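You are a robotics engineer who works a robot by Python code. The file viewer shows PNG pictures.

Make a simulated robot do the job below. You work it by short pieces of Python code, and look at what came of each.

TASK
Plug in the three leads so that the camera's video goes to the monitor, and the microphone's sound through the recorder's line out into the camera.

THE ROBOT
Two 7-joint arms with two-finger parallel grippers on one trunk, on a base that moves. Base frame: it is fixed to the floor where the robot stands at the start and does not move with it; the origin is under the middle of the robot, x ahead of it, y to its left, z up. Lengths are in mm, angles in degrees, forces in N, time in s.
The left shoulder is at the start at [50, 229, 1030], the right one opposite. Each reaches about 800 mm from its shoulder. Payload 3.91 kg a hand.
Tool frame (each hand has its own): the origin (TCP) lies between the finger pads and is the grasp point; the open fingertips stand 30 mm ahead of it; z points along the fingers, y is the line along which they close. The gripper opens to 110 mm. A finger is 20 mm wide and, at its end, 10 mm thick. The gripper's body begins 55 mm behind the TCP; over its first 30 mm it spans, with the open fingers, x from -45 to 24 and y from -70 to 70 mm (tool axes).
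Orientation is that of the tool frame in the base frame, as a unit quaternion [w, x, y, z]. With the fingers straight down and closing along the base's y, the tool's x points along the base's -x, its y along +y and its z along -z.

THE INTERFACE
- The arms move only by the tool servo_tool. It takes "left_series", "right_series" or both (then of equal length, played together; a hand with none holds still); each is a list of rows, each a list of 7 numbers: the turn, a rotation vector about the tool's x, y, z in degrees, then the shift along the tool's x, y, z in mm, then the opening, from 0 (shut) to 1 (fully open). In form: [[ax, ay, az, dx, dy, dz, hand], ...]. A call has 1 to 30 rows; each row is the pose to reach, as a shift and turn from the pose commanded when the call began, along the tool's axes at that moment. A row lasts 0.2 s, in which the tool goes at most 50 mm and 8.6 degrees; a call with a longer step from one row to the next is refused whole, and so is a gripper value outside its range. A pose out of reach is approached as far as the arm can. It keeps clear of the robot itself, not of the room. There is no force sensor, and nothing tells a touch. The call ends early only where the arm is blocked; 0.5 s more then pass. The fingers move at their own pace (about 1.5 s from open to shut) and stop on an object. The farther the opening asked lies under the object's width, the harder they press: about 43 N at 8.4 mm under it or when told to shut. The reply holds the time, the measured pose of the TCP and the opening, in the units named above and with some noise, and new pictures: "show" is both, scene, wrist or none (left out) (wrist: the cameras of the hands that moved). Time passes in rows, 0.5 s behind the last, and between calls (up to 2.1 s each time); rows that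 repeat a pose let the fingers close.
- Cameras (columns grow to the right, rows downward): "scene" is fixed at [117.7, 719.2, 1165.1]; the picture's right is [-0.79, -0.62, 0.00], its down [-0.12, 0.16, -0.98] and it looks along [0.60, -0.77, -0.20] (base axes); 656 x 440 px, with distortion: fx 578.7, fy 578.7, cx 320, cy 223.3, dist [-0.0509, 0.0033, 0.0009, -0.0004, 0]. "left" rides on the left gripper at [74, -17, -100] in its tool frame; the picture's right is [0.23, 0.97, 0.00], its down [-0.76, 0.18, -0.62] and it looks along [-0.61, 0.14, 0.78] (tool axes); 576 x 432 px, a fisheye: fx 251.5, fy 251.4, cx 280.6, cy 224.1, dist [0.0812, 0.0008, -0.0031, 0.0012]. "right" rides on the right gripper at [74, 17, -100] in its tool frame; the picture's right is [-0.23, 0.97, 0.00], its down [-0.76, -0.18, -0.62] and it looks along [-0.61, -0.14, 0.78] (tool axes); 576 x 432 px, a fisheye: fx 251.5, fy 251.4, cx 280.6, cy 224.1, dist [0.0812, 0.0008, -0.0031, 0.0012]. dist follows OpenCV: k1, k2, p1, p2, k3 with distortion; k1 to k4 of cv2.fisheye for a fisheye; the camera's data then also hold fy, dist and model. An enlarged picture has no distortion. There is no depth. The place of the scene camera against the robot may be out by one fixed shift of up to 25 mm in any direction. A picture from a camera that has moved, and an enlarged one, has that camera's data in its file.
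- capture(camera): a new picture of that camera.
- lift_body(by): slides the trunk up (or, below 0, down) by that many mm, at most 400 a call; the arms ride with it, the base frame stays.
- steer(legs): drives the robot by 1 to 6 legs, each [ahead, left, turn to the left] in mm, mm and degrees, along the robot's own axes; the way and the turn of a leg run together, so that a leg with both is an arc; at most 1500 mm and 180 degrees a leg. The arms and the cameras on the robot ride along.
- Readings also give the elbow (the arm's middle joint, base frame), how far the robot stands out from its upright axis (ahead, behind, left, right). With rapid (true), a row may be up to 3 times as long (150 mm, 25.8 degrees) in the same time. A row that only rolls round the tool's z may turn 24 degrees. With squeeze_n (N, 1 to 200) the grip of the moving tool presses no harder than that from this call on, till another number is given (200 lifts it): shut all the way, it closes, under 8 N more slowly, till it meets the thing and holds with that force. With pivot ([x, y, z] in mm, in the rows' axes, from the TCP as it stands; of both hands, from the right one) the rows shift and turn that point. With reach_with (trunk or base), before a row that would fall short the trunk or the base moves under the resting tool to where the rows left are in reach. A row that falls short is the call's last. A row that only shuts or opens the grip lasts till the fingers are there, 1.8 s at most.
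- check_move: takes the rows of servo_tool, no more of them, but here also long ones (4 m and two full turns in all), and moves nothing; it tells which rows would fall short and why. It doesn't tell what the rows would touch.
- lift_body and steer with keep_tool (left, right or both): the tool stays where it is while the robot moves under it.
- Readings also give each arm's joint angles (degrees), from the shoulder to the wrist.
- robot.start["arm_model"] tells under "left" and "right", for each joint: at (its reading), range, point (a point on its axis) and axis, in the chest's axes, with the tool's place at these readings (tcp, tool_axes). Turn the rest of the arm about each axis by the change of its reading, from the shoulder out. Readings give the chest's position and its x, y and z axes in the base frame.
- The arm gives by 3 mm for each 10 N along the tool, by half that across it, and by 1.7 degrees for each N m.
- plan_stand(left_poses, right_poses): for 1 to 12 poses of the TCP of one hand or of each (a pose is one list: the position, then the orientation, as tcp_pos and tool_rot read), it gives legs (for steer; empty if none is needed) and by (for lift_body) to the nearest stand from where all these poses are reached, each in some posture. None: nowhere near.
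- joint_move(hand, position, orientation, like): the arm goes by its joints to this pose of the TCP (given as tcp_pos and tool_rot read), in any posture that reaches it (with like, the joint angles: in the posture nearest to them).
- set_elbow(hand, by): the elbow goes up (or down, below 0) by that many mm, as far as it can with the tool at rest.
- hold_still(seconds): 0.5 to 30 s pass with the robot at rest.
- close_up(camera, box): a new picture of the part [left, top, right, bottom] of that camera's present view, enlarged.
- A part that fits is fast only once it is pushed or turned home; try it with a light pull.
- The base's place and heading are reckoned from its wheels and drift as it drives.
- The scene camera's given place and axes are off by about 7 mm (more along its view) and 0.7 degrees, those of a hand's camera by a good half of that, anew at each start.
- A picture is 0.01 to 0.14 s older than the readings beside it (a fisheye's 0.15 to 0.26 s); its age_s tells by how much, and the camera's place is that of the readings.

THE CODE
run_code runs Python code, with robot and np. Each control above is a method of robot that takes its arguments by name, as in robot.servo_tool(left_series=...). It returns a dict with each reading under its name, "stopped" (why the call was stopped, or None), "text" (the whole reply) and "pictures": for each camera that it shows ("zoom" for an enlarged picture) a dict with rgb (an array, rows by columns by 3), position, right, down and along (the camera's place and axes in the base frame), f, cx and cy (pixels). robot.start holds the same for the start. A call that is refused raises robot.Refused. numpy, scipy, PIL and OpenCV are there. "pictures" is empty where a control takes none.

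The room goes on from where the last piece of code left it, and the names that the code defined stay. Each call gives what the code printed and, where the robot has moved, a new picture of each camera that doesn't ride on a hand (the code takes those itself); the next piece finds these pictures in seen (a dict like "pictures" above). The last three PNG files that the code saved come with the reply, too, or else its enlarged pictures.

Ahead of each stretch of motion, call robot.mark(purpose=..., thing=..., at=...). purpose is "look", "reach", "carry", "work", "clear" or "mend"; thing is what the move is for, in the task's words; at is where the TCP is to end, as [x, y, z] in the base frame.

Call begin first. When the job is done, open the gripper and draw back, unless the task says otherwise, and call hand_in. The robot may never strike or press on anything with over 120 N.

Request:
begin()

```text
The code runs in /workdir/runs/start0.
clock: 0.0
left_tcp_pos: [347.0, 231.2, 1177.8]
left_tool_rot: [0.0, 0.0, 1.0, 0.0]
left_grip_width: 109.9
left_joint angles: [-11.3, 143.8, 45.5, 92.7, 145.8, -103.7, 38.5]
left_elbow: [111.9, 401.9, 1281.3]
right_tcp_pos: [406.1, -98.0, 1199.4]
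right_tool_rot: [0.0, 0.001, 1.0, 0.0]
right_grip_width: 109.9
right_joint angles: [138.0, 19.9, -94.4, 70.2, -49.4, 115.2, -122.0]
right_elbow: [250.0, -315.5, 1252.1]
trunk travel left (down, up): [-250.0, 253.0]
robot x, y, heading: [-3.0, -0.9, 0.1]
stands out: [452.0, 295.0, 475.0, 381.0]
chest position: [0.5, -0.6, 1030.3]
chest axes: [[1.0, 0.0, 0.0], [0.0, 1.0, 0.0], [0.0, 0.0, 1.0]]
at 0 s; pictures: scene
```

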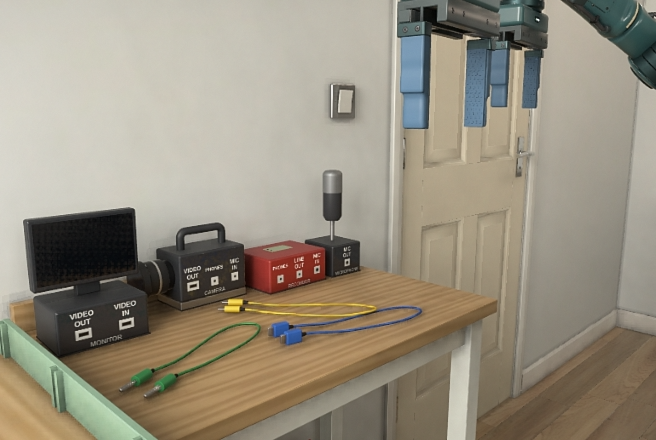

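```python
import numpy as np, cv2
from PIL import Image
print(robot.start.keys())
print(robot.start['arm_model'])
def save(p,name): Image.fromarray(p['rgb']).save(name)
a=robot.close_up(camera='scene',box=[10,190,230,370]); save(a['pictures']['zoom'],'z1.png')
print({k:v for k,v in a['pictures']['zoom'].items() if k!='rgb'}, a['pictures']['zoom']['rgb'].shape)
b=robot.close_up(camera='scene',box=[150,200,380,340]); save(b['pictures']['zoom'],'z2.png')
c=robot.close_up(camera='scene',box=[100,270,440,420]); save(c['pictures']['zoom'],'z3.png')
```

```text
dict_keys(['stopped', 'text', 'clock', 'left_tcp_pos', 'left_tool_rot', 'left_grip_width', 'left_joint angles', 'left_elbow', 'right_tcp_pos', 'right_tool_rot', 'right_grip_width', 'right_joint angles', 'right_elbow', 'trunk travel left (down, up)', 'robot x, y, heading', 'stands out', 'chest position', 'chest axes', 'pictures', 'arm_model'])
{'left': {'at': [-11.35, 143.83, 45.51, 92.73, 145.79, -103.67, 38.46], 'range': [[-66.0, 170.0], [-23.0, 147.0], [-147.0, 147.0], [2.0, 144.0], [-164.0, 164.0], [-115.0, 115.0], [-172.0, 172.0]], 'point': [[50.0, 164.6, 0.0], [50.0, 229.0, 0.0], [64.8, 283.9, 73.6], [114.6, 400.4, 250.9], [191.7, 353.7, 289.7], [347.0, 230.7, 338.0], [347.0, 230.7, 283.0]], 'axis': [[0.0, -1.0, 0.0], [0.9804, 0.0, -0.1968], [-0.1589, -0.5902, -0.7915], [0.618, 0.5657, -0.5459], [-0.7615, 0.6034, -0.2368], [-0.621, -0.7838, -0.0004], [-0.0007, 0.0, 1.0]], 'slides': [False, False, False, False, False, False, False], 'tcp': [347.1, 230.7, 148.0], 'tool_axes': [[-1.0, -0.0013, -0.0007], [-0.0013, 1.0, 0.0], [0.0007, 0.0, -1.0]]}, 'right': {'at': [138.0, 19.91, -94.43, 70.19, -49.37, 115.16, -122.03], 'range': [[-66.0, 170.0], [-23.0, 147.0], [-147.0, 147.0], [2.0, 144.0], [-164.0, 164.0], [-115.0, 115.0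], [-172.0, 172.0]], 'point': [[50.0, -164.6, 0.0], [50.0, -229.0, 0.0], [108.5, -260.7, 65.0], [250.7, -315.8, 220.6], [306.8, -255.0, 273.3], [404.9, -98.6, 360.1], [404.9, -98.6, 305.1]], 'axis': [[0.0, -1.0, 0.0], [0.7432, 0.0, -0.6691], [0.6291, -0.3406, 0.6988], [-0.7234, 0.0726, 0.6866], [0.4809, 0.7665, 0.4256], [-0.8471, 0.5315, -0.0002], [0.0004, 0.0003, -1.0]], 'slides': [False, False, False, False, False, False, False], 'tcp': [405.0, -98.6, 170.1], 'tool_axes': [[-1.0, 0.0013, -0.0004], [0.0013, 1.0, 0.0003], [0.0004, 0.0003, -1.0]]}}
{'position': array([ 117.7,  719.2, 1165.1]), 'right': array([-0.7873, -0.6165,  0.    ]), 'down': array([-0.1247,  0.1592, -0.9793]), 'along': array([ 0.6038, -0.7711, -0.2022]), 'f': 1403.3, 'cx': 819.4, 'cy': 82.2, 'age_s': 0.021} (444, 656, 3)
at 0 s; pictures: z1.png, z2.png, z3.png
```

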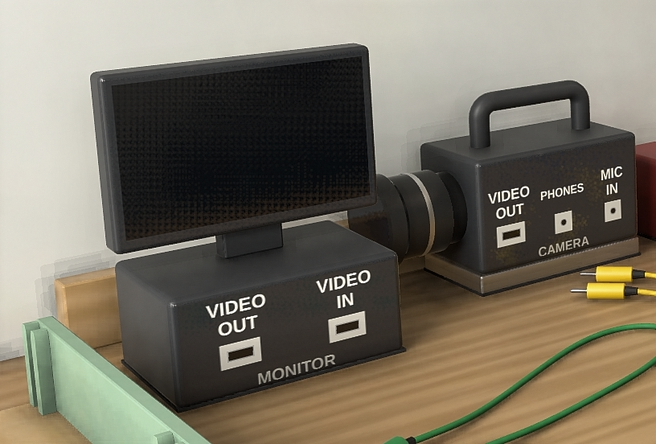

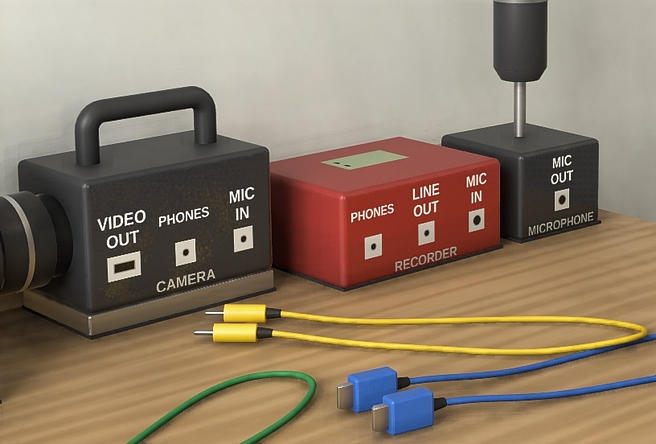

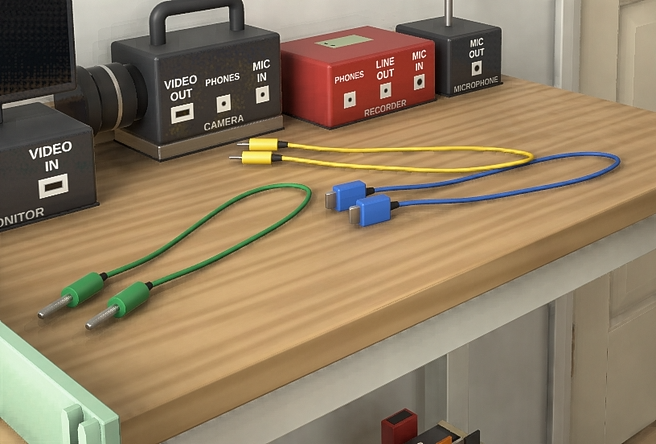

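```python
L0=robot.capture(camera='left'); R0=robot.capture(camera='right')
save(L0['pictures']['left'],'l.png'); save(R0['pictures']['right'],'r.png')
print({k:v for k,v in L0['pictures']['left'].items() if k!='rgb'})
print({k:v for k,v in R0['pictures']['right'].items() if k!='rgb'})
print(L0['text'])
```

```text
{'position': array([ 273.8,  214.6, 1277.6]), 'right': array([-2.276e-01,  9.737e-01,  1.000e-04]), 'down': array([0.7612, 0.1779, 0.6235]), 'along': array([ 0.6072,  0.142 , -0.7817]), 'f': 251.5, 'cx': 280.6, 'cy': 224.1, 'fy': 251.4, 'dist': array([ 0.0812,  0.0008, -0.0031,  0.0012]), 'model': 'fisheye', 'age_s': 0.218}
{'position': array([ 331.5,  -80.9, 1301.4]), 'right': array([0.2285, 0.9736, 0.0014]), 'down': array([ 0.7622, -0.1798,  0.6218]), 'along': array([ 0.6056, -0.141 , -0.7832]), 'f': 251.5, 'cx': 280.6, 'cy': 224.1, 'fy': 251.4, 'dist': array([ 0.0812,  0.0008, -0.0031,  0.0012]), 'model': 'fisheye', 'age_s': 0.245}
taken
at 0 s; pictures: l.png, r.png
```

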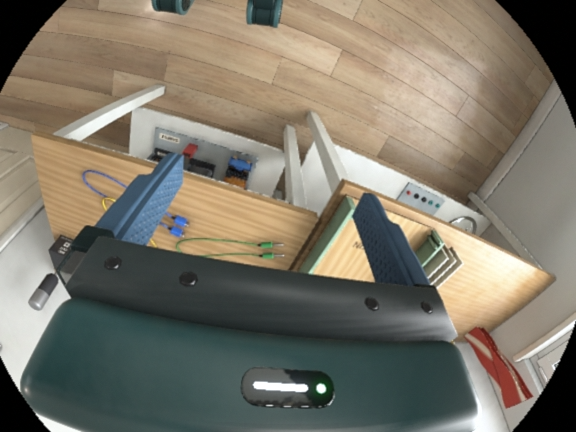

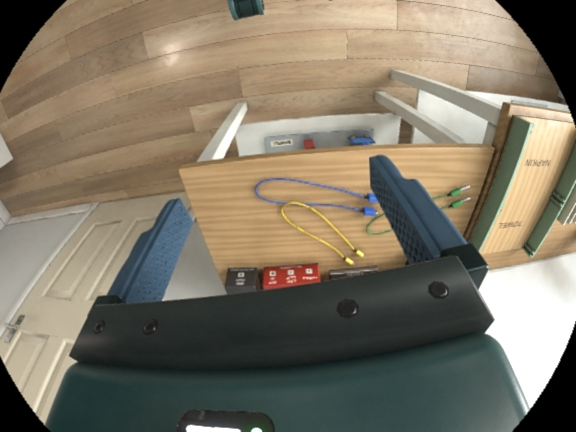

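```python
Z={}
def zoom(cam,box,name):
    a=robot.close_up(camera=cam,box=box); p=a['pictures']['zoom']; Z[name]=p; save(p,name+'.png'); print(name,p['rgb'].shape,p['f'],p['cx'],p['cy']); return p
zoom('right',[215,170,395,305],'r1')
zoom('right',[400,160,500,235],'r2')
zoom('left',[150,195,300,290],'l1')
```

```text
r1 (576, 576, 3) 751.3 204.8 242.9
r2 (576, 576, 3) 949.2 -478.4 416.1
l1 (576, 576, 3) 890.1 505.7 215.6
at 0 s; pictures: r1.png, r2.png, l1.png
```

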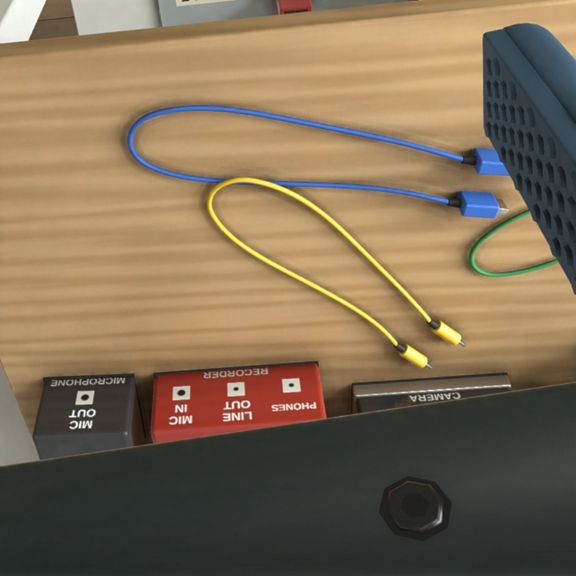

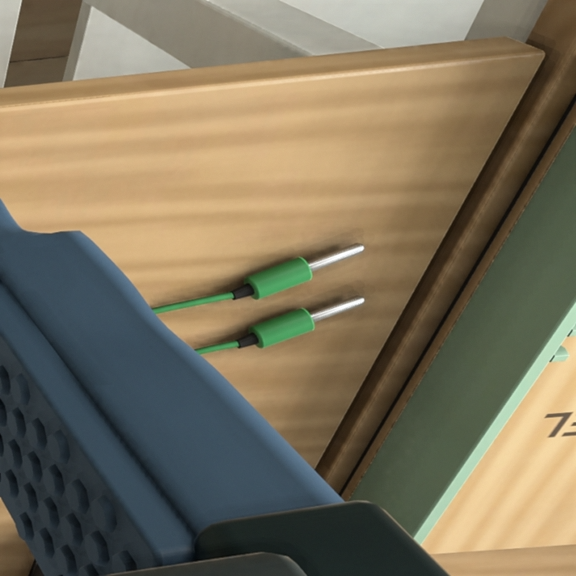

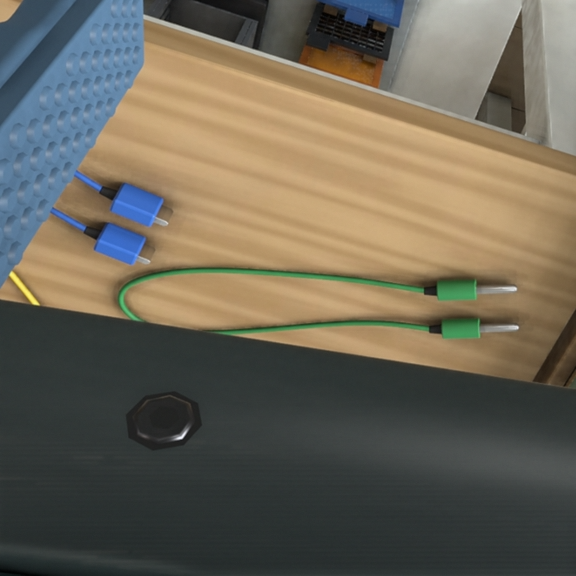

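```python
zoom('scene',[255,300,335,354],'s_blue')
zoom('scene',[175,245,265,320],'s_cam')
zoom('scene',[265,235,365,300],'s_rec')
```

```text
s_blue (444, 656, 3) 4731.6 532.7 -627.6
s_cam (444, 656, 3) 3406.5 918.3 -127.9
s_rec (444, 656, 3) 3792.9 360.7 -68.1
at 0 s; pictures: s_blue.png, s_cam.png, s_rec.png
```

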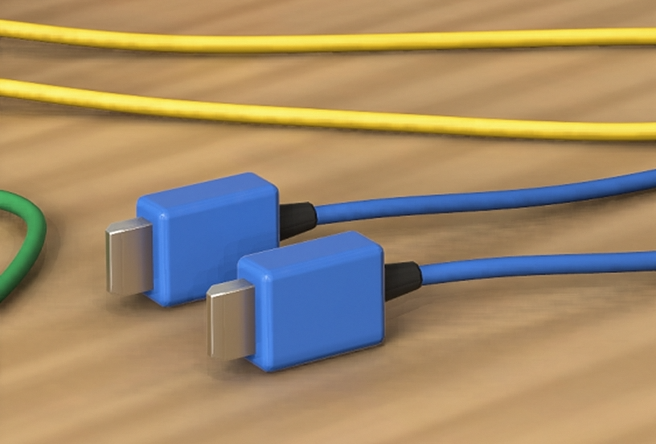

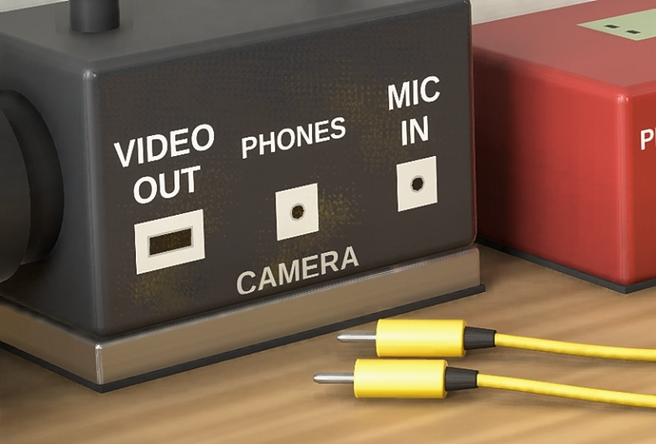

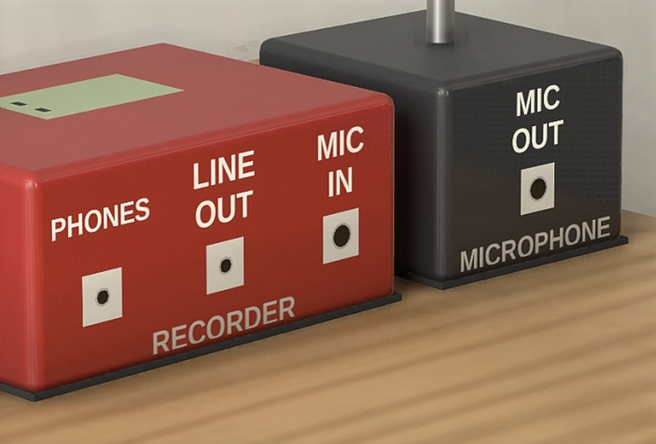

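```python
zoom('scene',[60,290,160,357],'s_mon')
zoom('scene',[105,350,205,417],'s_green')
zoom('scene',[200,275,280,329],'s_yel')
```

```text
s_mon (444, 656, 3) 3704.3 1684.5 -425.2
s_green (444, 656, 3) 3719.8 1398.2 -816.6
s_yel (444, 656, 3) 4720.0 982.1 -421.4
at 0 s; pictures: s_mon.png, s_green.png, s_yel.png
```

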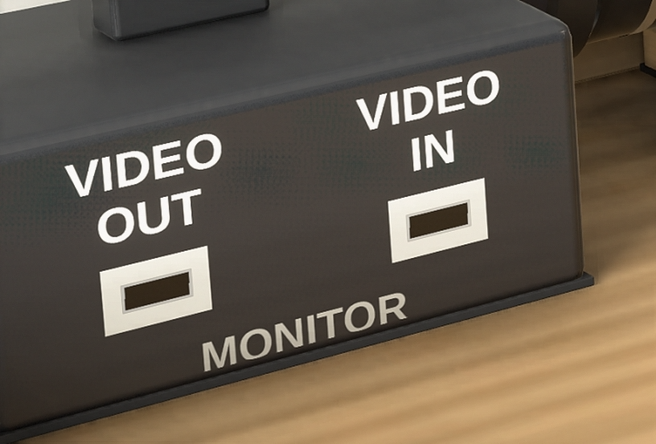

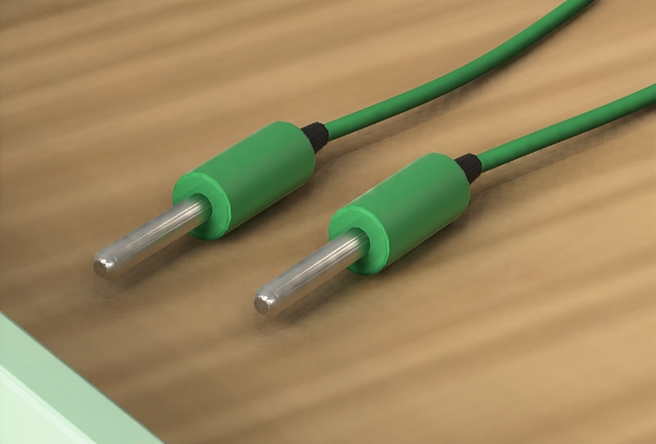

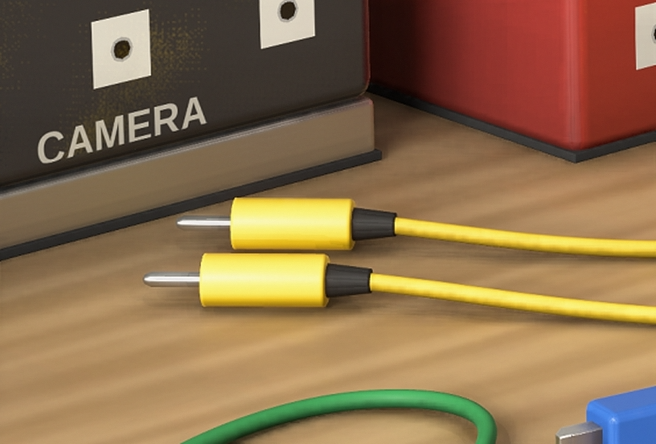

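```python
np.set_printoptions(precision=1,suppress=True,linewidth=160)
def ray(p,uv):
    x=(uv[0]-p['cx'])/p['f']; y=(uv[1]-p['cy'])/p.get('fy',p['f'])
    if 'dist' in p and p['dist'] is not None:
        K=np.array([[p['f'],0,p['cx']],[0,p.get('fy',p['f']),p['cy']],[0,0,1]])
        pt=np.array([[uv]],float)
        if p.get('model')=='fisheye': x,y=cv2.fisheye.undistortPoints(pt,K,np.array(p['dist'],float))[0,0]
        else: x,y=cv2.undistortPoints(pt,K,np.array(p['dist'],float))[0,0]
    d=x*np.array(p['right'])+y*np.array(p['down'])+np.array(p['along'])
    return np.array(p['position'],float),d/np.linalg.norm(d)
def tri(*obs):
    A=np.zeros((3,3));b=np.zeros(3);rs=[]
    for p,uv in obs:
        o,d=ray(p,uv);M=np.eye(3)-np.outer(d,d);A+=M;b+=M@o;rs.append((o,d))
    X=np.linalg.solve(A,b)
    return X,np.array([np.linalg.norm(np.cross(X-o,d)) for o,d in rs])
def onz(p,uv,z):
    o,d=ray(p,uv);return o+d*(z-o[2])/d[2]
def proj(p,X):
    v=np.array(X,float)-np.array(p['position']);c=np.array([v@p['right'],v@p['down'],v@p['along']])
    if 'dist' in p and p['dist'] is not None:
        K=np.array([[p['f'],0,p['cx']],[0,p.get('fy',p['f']),p['cy']],[0,0,1]])
        if p.get('model')=='fisheye': return cv2.fisheye.projectPoints(c.reshape(1,1,3),np.zeros(3),np.zeros(3),K,np.array(p['dist'],float))[0].ravel()
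        return cv2.projectPoints(c.reshape(1,1,3),np.zeros(3),np.zeros(3),K,np.array(p['dist'],float))[0].ravel()
    return np.array([p['cx']+p['f']*c[0]/c[2],p['cy']+p['f']*c[1]/c[2]])
print('mic out',tri((Z['r1'],(85,397.5)),(Z['s_rec'],(538,188))))
print('rec micin',tri((Z['r1'],(181.5,393)),(Z['s_rec'],(341,236))))
print('rec line',tri((Z['r1'],(236,389)),(Z['s_rec'],(225,266))))
print('rec phones',tri((Z['r1'],(291.5,385)),(Z['s_rec'],(102,297))))
print('green tip near',tri((Z['r2'],(363,247)),(Z['l1'],(517,289)),(Z['s_green'],(261,305))))
print('green tip far',tri((Z['r2'],(364,300)),(Z['l1'],(519,327)),(Z['s_green'],(100,269))))
print('green tip near RL',tri((Z['r2'],(363,247)),(Z['l1'],(517,289))))
print('green tip far RL',tri((Z['r2'],(364,300)),(Z['l1'],(519,327))))
print('green boot near RL',tri((Z['r2'],(233,295)),(Z['l1'],(424,291))),tri((Z['r2'],(233,295)),(Z['l1'],(424,291)),(Z['s_green'],(478,164))))
print('green boot far RL',tri((Z['r2'],(238,343)),(Z['l1'],(429,328))),tri((Z['r2'],(238,343)),(Z['l1'],(429,328)),(Z['s_green'],(324,133))))
print('yel tip far',tri((Z['r1'],(431,366)),(Z['s_yel'],(177,223))))
print('yel tip near',tri((Z['r1'],(465,345)),(Z['s_yel'],(143,280))))
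print('yel boot far',tri((Z['r1'],(397,346)),(Z['s_yel'],(396,225))))
print('yel boot near',tri((Z['r1'],(430,321)),(Z['s_yel'],(372,281))))
print('blue boot far',tri((Z['r1'],(448,201)),(Z['s_blue'],(316,215)),(Z['l1'],(85,230))),tri((Z['r1'],(448,201)),(Z['l1'],(85,230))))
print('blue boot near',tri((Z['r1'],(463,158)),(Z['s_blue'],(421,274)),(Z['l1'],(101,189))),tri((Z['r1'],(463,158)),(Z['l1'],(101,189))))
```

```text
mic out (array([ 865.4, -329.6,  811.7]), array([5.9, 5.9]))
rec micin (array([ 878.1, -234.5,  814. ]), array([5.9, 5.9]))
rec line (array([ 883.6, -181.2,  815.1]), array([5.8, 5.8]))
rec phones (array([ 888.6, -127.7,  816.7]), array([5.6, 5.6]))
green tip near (array([702.6, 329.8, 807.2]), array([5.2, 6.4, 3.2]))
green tip far (array([740.9, 340.7, 807.2]), array([5.7, 6.5, 3.5]))
green tip near RL (array([687.8, 319.5, 826.2]), array([1.3, 1.3]))
green tip far RL (array([724.9, 330. , 826.4]), array([2., 2.]))
green boot near RL (array([706.3, 257. , 824.2]), array([1.3, 1.3])) (array([720.2, 264.3, 806.4]), array([5.1, 6.1, 3.6]))
green boot far RL (array([742.5, 267. , 824.4]), array([1.9, 1.9])) (array([758.3, 275. , 806. ]), array([5.5, 6.4, 3.6]))
yel tip far (array([917.4,   8.2, 797. ]), array([4.2, 4.2]))
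yel tip near (array([893.2,  40.8, 798. ]), array([4.6, 4.6]))
yel boot far (array([878.1, -22.8, 797.6]), array([6., 6.]))
yel boot near (array([852.4,   9.6, 798.2]), array([5., 5.]))
blue boot far (array([716.7,  26.9, 804.6]), array([4.1, 4.2, 5.3])) (array([706.1,  27.4, 819.7]), array([0.6, 0.6]))
blue boot near (array([677.9,  39.5, 805.2]), array([3.9, 3.6, 5.2])) (array([668.1,  39.6, 819.9]), array([0.8, 0.8]))
at 0 s; pictures: none, as the robot has not moved
```

```python
ps=[];al=[]
for i in range(10):
    a=robot.capture(camera='right');p=a['pictures']['right'];ps.append(p['position']);al.append(np.r_[p['along'],p['right']])
print(a.keys())
ps=np.array(ps);al=np.array(al);print(ps,ps.std(0));print(np.degrees(al.std(0))*100)
Lp=L0['pictures']['left'];Rp=R0['pictures']['right']
for n,p,uv in [('Rwheel',Rp,(246,16)),('Lwheel1',Lp,(172,10)),('Lwheel2',Lp,(265,22))]: print(n,onz(p,uv,60))
for n,p,uv in [('corner right front',Rp,(180,168)),('left front',Rp,(493,147)),('L right front',Lp,(33,136)),('L left front',Lp,(318,215))]: print(n,onz(p,uv,810))
for n,p,uv in [('leg r',Rp,(243,104)),('leg l',Rp,(378,97)),('leg other',Rp,(393,75)),('leg r',Lp,(162,90)),('leg l',Lp,(290,127)),('leg other',Lp,(312,114))]: print(n,onz(p,uv,0))
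zoom('scene',[385,0,565,135],'s_fing')
zoom('right',[130,130,300,300],'r_f1')
zoom('right',[340,130,490,280],'r_f2')
```

```text
dict_keys(['stopped', 'text', 'taken', 'pictures'])
[[ 331.5  -80.9 1301.4]
 [ 331.5  -80.9 1301.4]
 [ 331.5  -80.9 1301.4]
 [ 331.5  -80.9 1301.4]
 [ 331.5  -80.9 1301.4]
 [ 331.5  -80.9 1301.4]
 [ 331.5  -80.9 1301.4]
 [ 331.5  -80.9 1301.4]
 [ 331.5  -80.9 1301.4]
 [ 331.5  -80.9 1301.4]] [0. 0. 0.]
[0. 0. 0. 0. 0. 0.]
Rwheel [ 152.2 -188.8   60. ]
Lwheel1 [ 180.  -286.2   60. ]
Lwheel2 [176.2 124.5  60. ]
corner right front [ 505.5 -350.3  810. ]
left front [597.7 384.4 810. ]
L right front [ 509.1 -339.1  810. ]
L left front [590.9 378.1 810. ]
leg r [ 544.6 -323.     0. ]
leg l [646.6 356.7   0. ]
leg other [544.  445.4   0. ]
leg r [ 563.4 -328.5    0. ]
leg l [636.1 348.8   0. ]
leg other [542.9 439.2   0. ]
s_fing (444, 656, 3) 1846.7 -174.2 726.2
r_f1 (576, 576, 3) 747.6 514.5 320.8
r_f2 (576, 576, 3) 700.6 -168.3 358.8
at 0 s; pictures: s_fing.png, r_f1.png, r_f2.png
```

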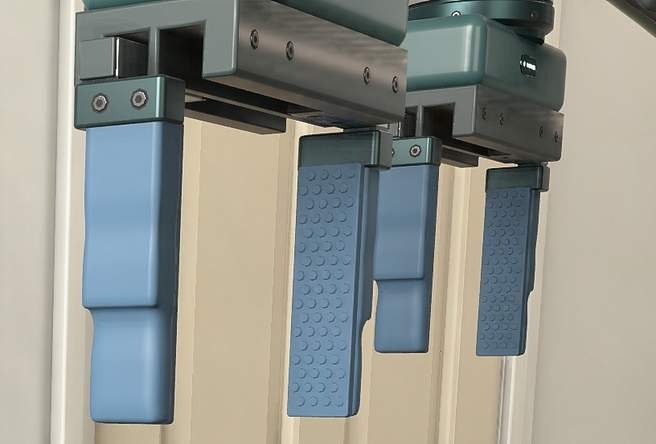

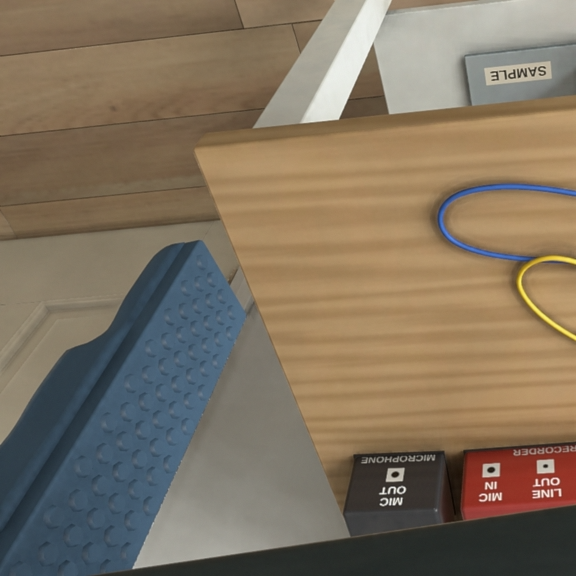

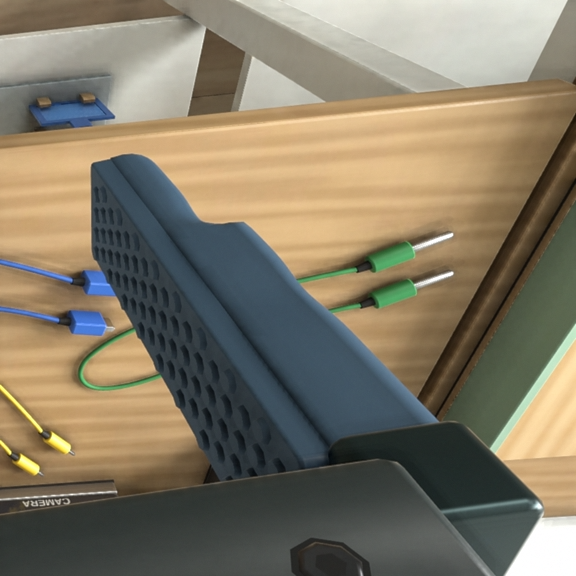

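```python
from scipy.spatial.transform import Rotation as Rot
from scipy.optimize import least_squares
def q2R(q): return Rot.from_quat([q[1],q[2],q[3],q[0]]).as_matrix()
def R2q(R):
    q=Rot.from_matrix(R).as_quat(); return [q[3],q[0],q[1],q[2]]
def camR(p):
    R=np.array([p['right'],p['down'],p['along']],float).T
    u,s,vt=np.linalg.svd(R); return u@vt
def mount(h):
    s=1 if h=='right' else -1
    al=np.array([-0.6072,-0.142*s,0.7817]);al/=np.linalg.norm(al)
    r=np.array([-0.2277*s,0.9737,0]);r-=al*(r@al);r/=np.linalg.norm(r)
    return np.array([r,np.cross(al,r),al]).T,np.array([74,17.3*s,-100.])
def tool_of(p,h):
    Rm,tm=mount(h);R=camR(p)@Rm.T;return R,np.array(p['position'])-R@tm
for h,p in [('left',Lp),('right',Rp)]:
    R,t=tool_of(p,h);print(h,t,np.degrees(Rot.from_matrix(R@q2R([0,0,1,0]).T).as_rotvec()).round(2).tolist(),robot.start[h+'_tcp_pos'],robot.start[h+'_tool_rot'])
TL=(q2R(robot.start['left_tool_rot']),np.array(robot.start['left_tcp_pos']));TR=(q2R(robot.start['right_tool_rot']),np.array(robot.start['right_tcp_pos']))
for n,T,pt,pic,uv in [('R',TR,(10,-55,30),'r_f1',(202,241)),('R',TR,(-10,-55,30),'r_f1',(247,313)),('R',TR,(10,55,30),'r_f2',(92,163)),('R',TR,(-10,55,30),'r_f2',(93,255)),
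   ('R',TR,(-10,-55,30),'s_fing',(476,355)),('R',TR,(10,-55,30),'s_fing',(520,356)),('L',TL,(-10,-55,30),'s_fing',(287,415)),('L',TL,(10,-55,30),'s_fing',(348,417))]:
    print(n,pic,proj(Z[pic],T[0]@pt+T[1]),uv)
zoom('right',[160,188,210,238],'r_t1')
zoom('right',[350,145,400,195],'r_t2')
zoom('scene',[455,70,555,137],'s_t')
```

```text
left [ 347.8  231.9 1177.6] [0.0, 0.0, -0.01] [347.0, 231.2, 1177.8] [0.0, 0.0, 1.0, 0.0]
right [ 405.3  -98.1 1201.2] [0.11, 0.11, -0.05] [406.1, -98.0, 1199.4] [0.0, 0.001, 1.0, 0.0]
R r_f1 [242. 223.] (202, 241)
R r_f1 [282.6 299.4] (247, 313)
R r_f2 [ 94.7 156.8] (92, 163)
R r_f2 [ 94.7 244.7] (93, 255)
R s_fing [482.4 335.4] (476, 355)
R s_fing [526.5 335.3] (520, 356)
L s_fing [302.7 402.5] (287, 415)
L s_fing [365.6 403.7] (348, 417)
r_t1 (576, 576, 3) 2148.7 1146.2 389.3
r_t2 (576, 576, 3) 2148.7 -571.6 783.8
s_t (444, 656, 3) 3704.3 -868.4 997.1
at 0 s; pictures: r_t1.png, r_t2.png, s_t.png
```

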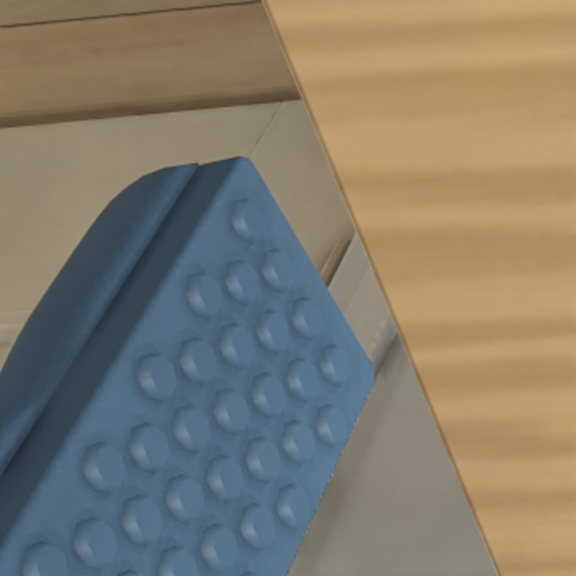

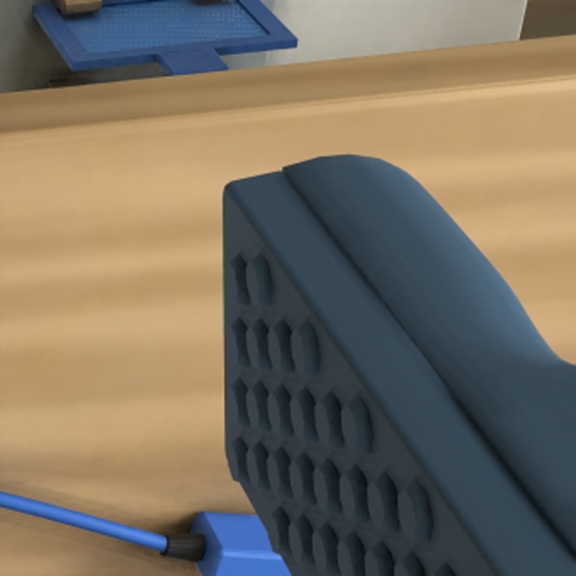

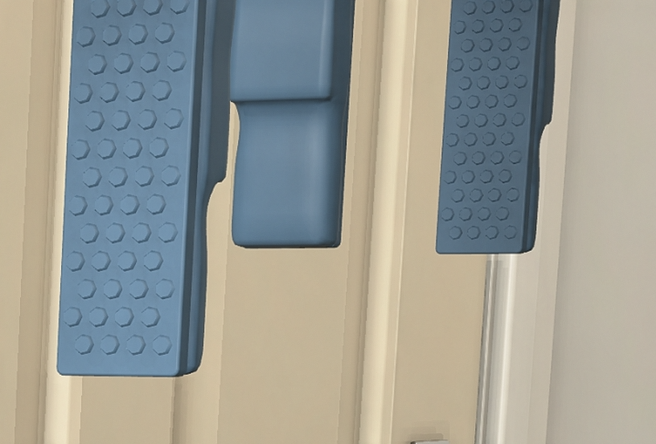

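```python
SHOT={}   # name -> dict(hand,R,t,w,stand)
PIC={}    # picture name -> (camera, shot)
OBS=[]    # (pic, point, uv, sigma_px)
def add_shot(name,hand,R,t,w,stand): SHOT[name]=dict(hand=hand,R=R,t=np.array(t,float),w=w,stand=stand)
def avg_pose(lst):
    return Rot.from_matrix([a for a,b in lst]).mean().as_matrix(),np.mean([b for a,b in lst],0)
add_shot('R0','right',*avg_pose([TR,tool_of(Rp,'right')]),110,0)
add_shot('L0','left',*avg_pose([TL,tool_of(Lp,'left')]),110,0)
for n in ['r1','r2','r_f1','r_f2','r_t1','r_t2']: PIC[n]=('right','R0')
PIC['l1']=('left','L0')
for n in ['s_blue','s_cam','s_rec','s_mon','s_green','s_yel','s_fing','s_t']: PIC[n]=('scene',None)
SC=Z['s_blue'];SCR=camR(SC);SCt=np.array(SC['position'])
def ob(pic,pt,uv,s=1.5): OBS.append((pic,pt,np.array(uv,float),s))
# finger corner names: ('F',shot,sx,sy)
ob('r_t1',('F','R0',1,-1),(245,154),4);ob('r_t1',('F','R0',-1,-1),(377,377),4)
ob('r_t2',('F','R0',1,1),(223,184),4);ob('r_t2',('F','R0',-1,1),(226,458),8)
ob('s_t',('F','R0',-1,-1),(435.5,253));ob('s_t',('F','R0',1,-1),(521,253.5))
ob('s_t',('F','L0',-1,-1),(56,375));ob('s_t',('F','L0',1,-1),(179,376.5))
for pt,l in {'micout':[('r1',(85,397.5)),('s_rec',(538,188))],'recmic':[('r1',(181.5,393)),('s_rec',(341,236))],'line':[('r1',(236,389)),('s_rec',(225,266))],'recph':[('r1',(291.5,385)),('s_rec',(102,297))],
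 'gtipN':[('r2',(363,247)),('l1',(517,289)),('s_green',(261,305))],'gtipF':[('r2',(364,300)),('l1',(519,327)),('s_green',(100,269))],
 'gbootN':[('r2',(233,295)),('l1',(424,291)),('s_green',(478,164))],'gbootF':[('r2',(238,343)),('l1',(429,328)),('s_green',(324,133))],
 'ytipF':[('r1',(431,366)),('s_yel',(177,223))],'ytipN':[('r1',(465,345)),('s_yel',(143,280))],
 'ybootF':[('r1',(397,346)),('s_yel',(396,225))],'ybootN':[('r1',(430,321)),('s_yel',(372,281))],
 'bbootF':[('r1',(448,201)),('s_blue',(316,215)),('l1',(85,230))],'bbootN':[('r1',(463,158)),('s_blue',(421,274)),('l1',(101,189))]}.items():
    for pic,uv in l: ob(pic,pt,uv,1.0 if pic[0]!='s' else 2)
EXTRA=[]  # extra residual functions of the state
STATE={}
def rv(v): return Rot.from_rotvec(np.radians(v)).as_matrix()
CUR_STAND=0
def shot_pose(S,sh):
    s=SHOT[sh];d=S['shot_'+sh];R=rv(d[3:])@s['R'];t=s['t']+d[:3]
    if s['stand']!=CUR_STAND:
        e=S['stand%d'%s['stand']];Q=rv([0,0,e[2]]);R=Q@R;t=Q@t+[e[0],e[1],0]
    return R,t
def cam_in_tool(S,h):
    Rm,tm=mount(h);d=S['cam_'+h];return Rm@rv(d[3:]),tm+d[:3]
def cam_pose(S,pic):
    c,sh=PIC[pic]
    if c=='scene':
        d=S['cam_scene'];return SCR@rv(d[3:]),SCt+d[:3]
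    R,t=shot_pose(S,sh);Rm,tm=cam_in_tool(S,c);return R@Rm,t+R@tm
def point(S,pt):
    if isinstance(pt,tuple):
        R,t=shot_pose(S,pt[1])
        if pt[0]=='F':
            f=S['fing'];return t+R@np.array([pt[2]*(10+f[0]),pt[3]*(SHOT[pt[1]]['w']/2+f[1]),30+f[2]])
        if pt[0]=='T': return t+R@S['P_'+pt[2]]
    return S['P_'+pt]
def cpic(pic,S=None):
    S=S or STATE;R,t=cam_pose(S,pic);p=dict(Z[pic]);p.update(position=t,right=R[:,0],down=R[:,1],along=R[:,2]);return p
def solve(verbose=True):
    pri={'cam_scene':[15,15,15,.5,.5,.5],'cam_left':[3,3,3,.35,.35,.35],'cam_right':[3,3,3,.35,.35,.35],'fing':[.4,.6,.4]}
    for sh,s in SHOT.items():
        pri['shot_'+sh]=s.get('sig',[.45,.45,.45,.07,.07,.07])
        if s['stand']!=CUR_STAND: pri['stand%d'%s['stand']]=[8,8,.8]
    for k in pri:
        if k not in STATE: STATE[k]=np.zeros(len(pri[k]))
    pts=[]
    for pic,pt,uv,s in OBS:
        if isinstance(pt,tuple) and pt[0]=='F': continue
        n='P_'+(pt[2] if isinstance(pt,tuple) else pt)
        if n not in pts: pts.append(n)
        if n not in STATE:
            if isinstance(pt,tuple): STATE[n]=np.array([-25.,0,20])
            else: STATE[n]=tri(*[(cpic(a),c) for a,b,c,d in OBS if b==pt])[0]
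    keys=list(pri)+pts;sz=[len(STATE[k]) for k in keys];off=np.r_[0,np.cumsum(sz)]
    def unpack(x):
        S=dict(STATE);S.update({k:x[off[i]:off[i+1]] for i,k in enumerate(keys)});return S
    def res(x):
        S=unpack(x);r=[];cp={}
        for pic,pt,uv,s in OBS:
            if pic not in cp: cp[pic]=cam_pose(S,pic)
            R,t=cp[pic];c=R.T@(point(S,pt)-t);p=Z[pic]
            r.append((np.array([p['cx']+p['f']*c[0]/c[2],p['cy']+p['f']*c[1]/c[2]])-uv)/s)
        for k in pri: r.append(S[k]/np.array(pri[k]))
        for f in EXTRA: r.append(np.atleast_1d(f(S)))
        return np.concatenate(r)
    o=least_squares(res,np.concatenate([STATE[k] for k in keys]),loss='soft_l1',f_scale=2.0)
    STATE.update(unpack(o.x));sd=np.sqrt(np.diag(np.linalg.pinv(o.jac.T@o.jac)))
    if verbose:
        for i,k in enumerate(keys): print(k,np.round(STATE[k],2).tolist(),'+-',np.round(sd[off[i]:off[i+1]],2).tolist())
    r=o.fun[:2*len(OBS)].reshape(-1,2)
    print('rms',np.sqrt((r**2).mean()))
    for (pic,pt,uv,s),e in zip(OBS,r):
        if np.abs(e).max()>2: print('  big',pic,pt,e*s)
solve()
```

```text
cam_scene [-3.37, -6.62, -6.13, 0.99, -0.1, -0.21] +- [4.41, 7.02, 1.77, 0.17, 0.16, 0.22]
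cam_left [1.3, 0.82, -0.78, 0.0, 0.16, 0.04] +- [2.31, 2.64, 2.23, 0.25, 0.26, 0.17]
cam_right [-2.94, 4.31, 7.64, 0.0, -0.25, 0.08] +- [0.84, 0.82, 1.31, 0.25, 0.26, 0.11]
fing [-0.24, 0.31, -0.07] +- [0.14, 0.54, 0.4]
shot_R0 [-0.04, -0.04, -0.21, -0.02, 0.0, -0.0] +- [0.43, 0.45, 0.45, 0.07, 0.07, 0.07]
shot_L0 [0.05, 0.05, 0.22, 0.0, 0.0, 0.0] +- [0.43, 0.45, 0.45, 0.07, 0.07, 0.07]
P_micout [844.24, -314.73, 832.67] +- [6.54, 4.97, 5.06]
P_recmic [859.35, -225.42, 832.12] +- [6.48, 3.91, 5.02]
P_line [866.11, -174.91, 831.81] +- [6.45, 3.41, 5.02]
P_recph [872.47, -123.91, 831.94] +- [6.44, 2.99, 5.02]
P_gtipN [697.43, 324.67, 812.43] +- [4.43, 3.67, 5.14]
P_gtipF [735.18, 335.41, 812.38] +- [4.92, 3.84, 5.28]
P_gbootN [714.04, 259.99, 812.69] +- [4.47, 3.16, 5.03]
P_gbootF [751.75, 270.66, 812.34] +- [4.95, 3.32, 5.17]
P_ytipF [904.57, 6.73, 809.86] +- [6.85, 2.58, 5.41]
P_ytipN [881.13, 38.31, 809.89] +- [6.47, 2.47, 5.33]
P_ybootF [864.24, -23.34, 810.53] +- [6.26, 2.53, 5.23]
P_ybootN [840.03, 8.02, 810.61] +- [5.88, 2.38, 5.14]
P_bbootF [707.37, 27.75, 815.49] +- [4.1, 2.06, 4.62]
P_bbootN [669.67, 39.98, 815.84] +- [3.67, 1.98, 4.5]
rms 0.39319185019829755
at 0 s; pictures: none, as the robot has not moved
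```

```python
ZT=804.7
def onplane(p,uv,P0,n):
    o,d=ray(p,uv);return o+d*((np.array(P0)-o)@n)/(d@n)
c=cpic('s_cam');print('cam mat corners',onz(c,(101,392),ZT),onz(c,(486,291),ZT))
a=onz(c,(101,392),ZT);b=onz(c,(486,291),ZT);u=(b-a)/np.linalg.norm(b-a);n=np.cross([0,0,1],u);print('cam yaw',np.degrees(np.arctan2(n[1],n[0])))
for nm,uv in [('video',(170,242)),('phones',(297,212)),('mic',(417,184)),('top',(90,68))]: print(nm,onplane(c,uv,a+n*4,n))
c=cpic('s_mon');a=onz(c,(2,444),ZT);b=onz(c,(594,283),ZT);print('mon',a,b);u=(b-a)/np.linalg.norm(b-a);n=np.cross([0,0,1],u);print('mon yaw',np.degrees(np.arctan2(n[1],n[0])))
for nm,uv in [('vout',(157,291)),('vin',(438,220)),('top',(568,32))]: print(nm,onplane(c,uv,a+n*2,n))
c=cpic('s_rec');a=onz(c,(33,401),ZT);b=onz(c,(401,300),ZT);print('rec',a,b);u=(b-a)/np.linalg.norm(b-a);n=np.cross([0,0,1],u);print('yaw',np.degrees(np.arctan2(n[1],n[0])),onplane(c,(392,98),a+n*2,n))
a=onz(c,(444,290),ZT);b=onz(c,(628,243),ZT);print('mic',a,b);u=(b-a)/np.linalg.norm(b-a);n=np.cross([0,0,1],u);print('yaw',np.degrees(np.arctan2(n[1],n[0])),onplane(c,(620,55),a+n*2,n))
# plug sizes
c=cpic('s_yel')
print('yellow F: tip,shoulder,rear,boot',[onz(c,uv,810.2) for uv in [(177,223),(232,223.5),(352,224.5),(396,225)]])
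print('yellow N',[onz(c,uv,810.2) for uv in [(143,280),(202,280),(327,280.5),(372,281)]])
d=(STATE['P_ytipN']-c['position'])@c['along'];print('dia',53/c['f']*d,'pin',14/c['f']*d)
c=cpic('l1')
print('green N',[onz(c,uv,812.5) for uv in [(517,289),(476,290),(438,290.5),(424,291)]])
c=cpic('s_blue')
print('blue N bottom',[onz(c,uv,ZT) for uv in [(268,374),(385,342)]],'F',onz(c,(165,307),ZT))
AM=robot.start['arm_model']
def fk(h,q):
    m=AM[h];R=np.eye(3);t=np.zeros(3);pts=[]
    for i in range(7):
        ax=np.array(m['axis'][i]);ax=ax/np.linalg.norm(ax);p=np.array(m['point'][i]);pts.append(R@p+t)
        Ri=Rot.from_rotvec(ax*np.radians(q[i]-m['at'][i])).as_matrix();t=t+R@(p-Ri@p);R=R@Ri
    return R@np.array(m['tool_axes']).T,R@np.array(m['tcp'])+t,pts
def toolR(yaw,tilt=20):
    d=np.array([np.cos(np.radians(yaw)),np.sin(np.radians(yaw)),0]);Zu=np.array([0,0,1.]);a=np.radians(tilt)
    z=d*np.sin(a)-Zu*np.cos(a);x=-d*np.cos(a)-Zu*np.sin(a);return np.array([x,np.cross(z,x),z]).T
def pose(p,yaw,tilt=20): return list(map(float,p))+list(map(float,R2q(toolR(yaw,tilt))))
rp=[pose((852,16,837),37),pose((876,-14,837),37),pose((840,-172,858),-7),pose((900,-25,872),-7),pose((712,268,837),105),pose((750,278,837),105),pose((820,-312,858),-7)]
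lp=[pose((675,50,837),105),pose((900,70,872),-7),pose((900,250,858),-7)]
r=robot.plan_stand(left_poses=lp,right_poses=rp);print(r['text'])
r=robot.plan_stand(right_poses=rp+lp);print(r['text'])
```

```text
cam mat corners [934.3  77.7 804.7] [914.5 -69.1 804.7]
cam yaw -7.646986010263572
video [934.4  48.5 846. ]
phones [928.1   1.6 846.2]
mic [921.8 -45.4 846.3]
top [937.8  73.8 906.5]
mon [909.3 323.8 804.7] [887.1 179.4 804.7]
mon yaw -8.753649684731794
vout [905.5 286.  831. ]
vin [895.  217.8 831. ]
top [889.4 181.4 871.6]
rec [876.3 -96.4 804.7] [ 855.9 -253.4  804.7]
yaw -7.408934112592157 [ 858.2 -250.9  873.8]
mic [ 851.9 -271.9  804.7] [ 837.3 -360.   804.7]
yaw -9.444293176799619 [ 839.8 -356.8  872.6]
yellow F: tip,shoulder,rear,boot [array([904.7,   6.9, 810.2]), array([894.5,  -0.7, 810.2]), array([872.4, -17.6, 810.2]), array([864.2, -23.6, 810.2])]
yellow N [array([880.8,  38.7, 810.2]), array([870.6,  30.5, 810.2]), array([848.7,  13.4, 810.2]), array([840.6,   7.3, 810.2])]
dia 11.804393439822695 pin 3.118141663349391
green N [array([697.6, 324.7, 812.5]), array([705.2, 296.3, 812.5]), array([711.8, 269.8, 812.5]), array([714.6, 260.1, 812.5])]
blue N bottom [array([678.2,  75.6, 804.7]), array([670.9,  49.6, 804.7])] F [716.3  63.  804.7]
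legs: [[300.0, 75.0, 0.0]]
by: 0.0
legs: [[300.0, 150.0, 0.0], [0.0, 0.0, 30.0]]
by: 0.0
at 0 s; pictures: scene
```

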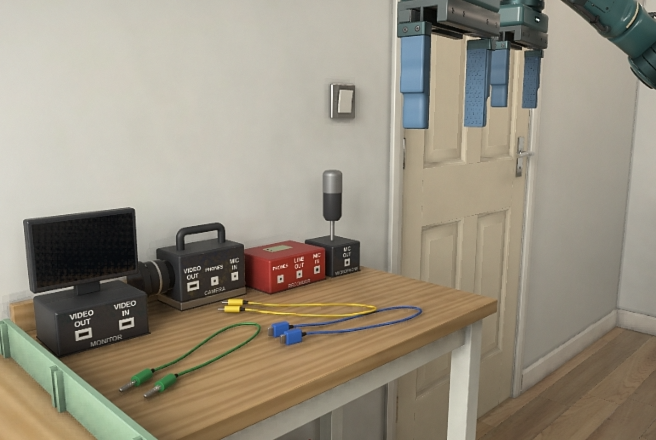

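```python
def chest_pose(stand,R,p):
    Q=rv([0,0,stand[2]]);return Q.T@R,Q.T@(np.array(p,float)-[stand[0],stand[1],1030+stand[3]])
def ik(h,R,p,q0,wm=1.0):
    rg=np.array(AM[h]['range']);mid=rg.mean(1)
    def f(q):
        Rq,pq,pts=fk(h,q);m=np.minimum(q-rg[:,0],rg[:,1]-q)
        return np.r_[pq-p,np.degrees(Rot.from_matrix(Rq@R.T).as_rotvec())*3,wm*0.03*np.maximum(0,40-m),0.002*(q-q0)]
    o=least_squares(f,np.clip(q0,rg[:,0]+.5,rg[:,1]-.5),bounds=(rg[:,0],rg[:,1]),max_nfev=40)
    q=o.x;return q,np.linalg.norm(o.fun[:6]),np.minimum(q-rg[:,0],rg[:,1]-q).min(),fk(h,q)[2][3]
tasks=[('yF',(873,-17,837),37),('line',(835,-170,859),-8),('yN',(850,14,837),37),('cmic',(890,-41,873),-8),('gF',(750,273,837),105),('rmic',(828,-221,859),-8),('gN',(712,273,837),105),('mic',(813,-310,859),-8),('bF',(708,40,837),75),('vout',(903,53,873),-8),('vin',(864,222,858),-8)]
for st in [(200,-200,-20,0),(220,-180,-20,100),(230,-220,-8,80)]:
    print(st);q=np.array(AM['left']['at'])
    for n,p,y in tasks:
        q,e,m,el=ik('left',*chest_pose(st,toolR(y,25),p),q);print('  ',n,q.round(0),round(e,1),round(m),el.round(0))
```

```text
(200, -200, -20, 0)
   yF [-60. 140.  35.  82.  92. -61.  93.] 0.0 6 [269. 421. 108.]
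   line [-60. 146.  44.  91.  92. -51.  65.] 0.0 1 [285. 391. 122.]
   yN [-55. 133.  32.  89.  88. -61.  94.] 0.0 11 [240. 447. 112.]
   cmic [-54. 135.  34.  82. 103. -47.  40.] 0.0 12 [243. 442. 118.]
   gF [-30. 112.   4.  82.  93. -79. 125.] 0.0 35 [128. 515.  93.]
   rmic [-66. 147.  55.  90.  86. -56.  70.] 10.9 0 [300. 384.  99.]
   gN [-13. 111. -13.  92.  91. -79. 129.] 0.0 36 [ 93. 519. 102.]
   mic [-66. 147.  58.  96.  82. -48.  77.] 65.0 0 [300. 384. 100.]
   bF [-43. 125.  26. 114.  89. -79. 142.] 0.0 22 [191. 476. 124.]
   vout [-50. 127.  27.  77. 111. -46.  23.] 0.0 16 [211. 471. 111.]
   vin [-33. 110.  10.  72. 115. -48.  -3.] 0.0 33 [125. 519.  81.]
(220, -180, -20, 100)
   yF [-66. 147.  24.  85.  90. -44. 107.] 9.5 0 [299. 391.  91.]
   line [-66. 147.  37.  96.  77. -38.  82.] 24.8 0 [300. 388.  94.]
   yN [-66. 140.  27.  90.  82. -49. 109.] 0.0 0 [280. 421.  83.]
   cmic [-64. 138.  31.  85.  92. -35.  55.] 0.0 2 [272. 428.  87.]
   gF [-48. 113.   6.  85.  92. -65. 135.] 0.0 18 [157. 512.  68.]
   rmic [-66. 147.  41.  99.  75. -36.  84.] 53.7 0 [300. 387.  95.]
   gN [-33. 101.   1.  95.  78. -75. 139.] 0.0 33 [ 98. 534.  37.]
   mic [-66. 147.  46. 102.  73. -33.  88.] 109.1 0 [300. 386.  96.]
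   bF [-62. 131.  28. 114.  79. -69. 156.] 0.0 4 [243. 458.  83.]
   vout [-60. 130.  24.  82. 103. -31.  35.] 0.0 6 [237. 462.  85.]
   vin [-46. 112.   6.  78. 118. -29.   1.] 0.0 20 [148. 516.  67.]
(230, -220, -8, 80)
   yF [-66. 147.  34.  87.  85. -44.  99.] 40.7 0 [300. 388.  93.]
   line [-66. 147.  45.  99.  78. -35.  72.] 58.5 0 [300. 386.  96.]
   yN [-66. 147.  32.  87.  86. -46. 100.] 17.2 0 [300. 389.  93.]
   cmic [-66. 147.  36.  81. 100. -34.  44.] 14.2 0 [300. 388.  94.]
   gF [-62. 129.  18.  75. 101. -64. 126.] 0.0 4 [236. 466.  76.]
   rmic [-66. 147.  47. 102.  76. -33.  76.] 87.6 0 [300. 385.  97.]
   gN [-55. 122.  16.  85.  93. -65. 132.] 0.0 11 [201. 488.  82.]
   mic [-66. 147.  51. 106.  72. -30.  81.] 143.3 0 [300. 385.  98.]
   bF [-64. 140.  35. 108.  83. -69. 147.] 0.0 2 [277. 420.  91.]
   vout [-66. 144.  28.  71. 121. -33.  19.] 0.0 0 [292. 402.  89.]
   vin [-65. 125.  26.  66. 130. -35. -10.] 0.0 1 [225. 478.  62.]
at 0 s; pictures: none, as the robot has not moved
```

```python
rng=np.random.default_rng(0)
def branches(h,R,p,n=14):
    rg=np.array(AM[h]['range']);out=[]
    for i in range(n):
        q,e,m,el=ik(h,R,p,rng.uniform(rg[:,0]+10,rg[:,1]-10))
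        if e<1 and not any(np.abs(q-o[0]).max()<40 for o in out): out.append((q,e,m,el))
    return out
for h,st,ts in [('right',(240,80,0,100),['line','gF']),('left',(240,80,0,100),['vout','bF'])]:
    for n,p,y in tasks:
        if n in ts:
            print(h,n)
            for q,e,m,el in branches(h,*chest_pose(st,toolR(y,25),p)): print('  ',q.round(0),round(m),el.round(0))
```

```text
right line
   [  96.   40. -117.   85.   73.  -53.   63.] 30 [ 299. -414.   16.]
   [  69.   42.  -77.   85. -125.   72. -127.] 39 [ 279. -423.  -81.]
   [ 52.  36. -50.  85.  41. -83.  43.] 32 [ 265. -397. -149.]
right gF
   [ 75. -22. -87.  26.  98. -68. -62.] 1 [320. -94. -71.]
   [ 78. -22. -96.  26. -71.  66. 117.] 1 [322. -94. -62.]
left bF
   [  87.  -11. -111.   63.   84.  -93.  151.] 12 [349. 150. -24.]
   [  85.  -11. -107.   63. -100.   95.  -30.] 12 [349. 153. -34.]
left vout
   [ 81.  -7. -91.  36.  69. -63.  40.] 16 [352. 172. -46.]
   [ 66. -14. -40.  36.  21. -75.  27.] 9 [ 330.  144. -105.]
   [  84.   -7.  -99.   36. -103.   60. -140.] 16 [353. 171. -35.]
at 0 s; pictures: none, as the robot has not moved
```

```python
zoom('right',[190,0,450,170],'r_fl');PIC['r_fl']=('right','R0')
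zoom('left',[110,0,350,200],'l_fl');PIC['l_fl']=('left','L0')
```

```text
r_fl (576, 576, 3) 389.6 184.7 589.3
l_fl (576, 576, 3) 420.4 425.8 588.2
at 0 s; pictures: r_fl.png, l_fl.png
```

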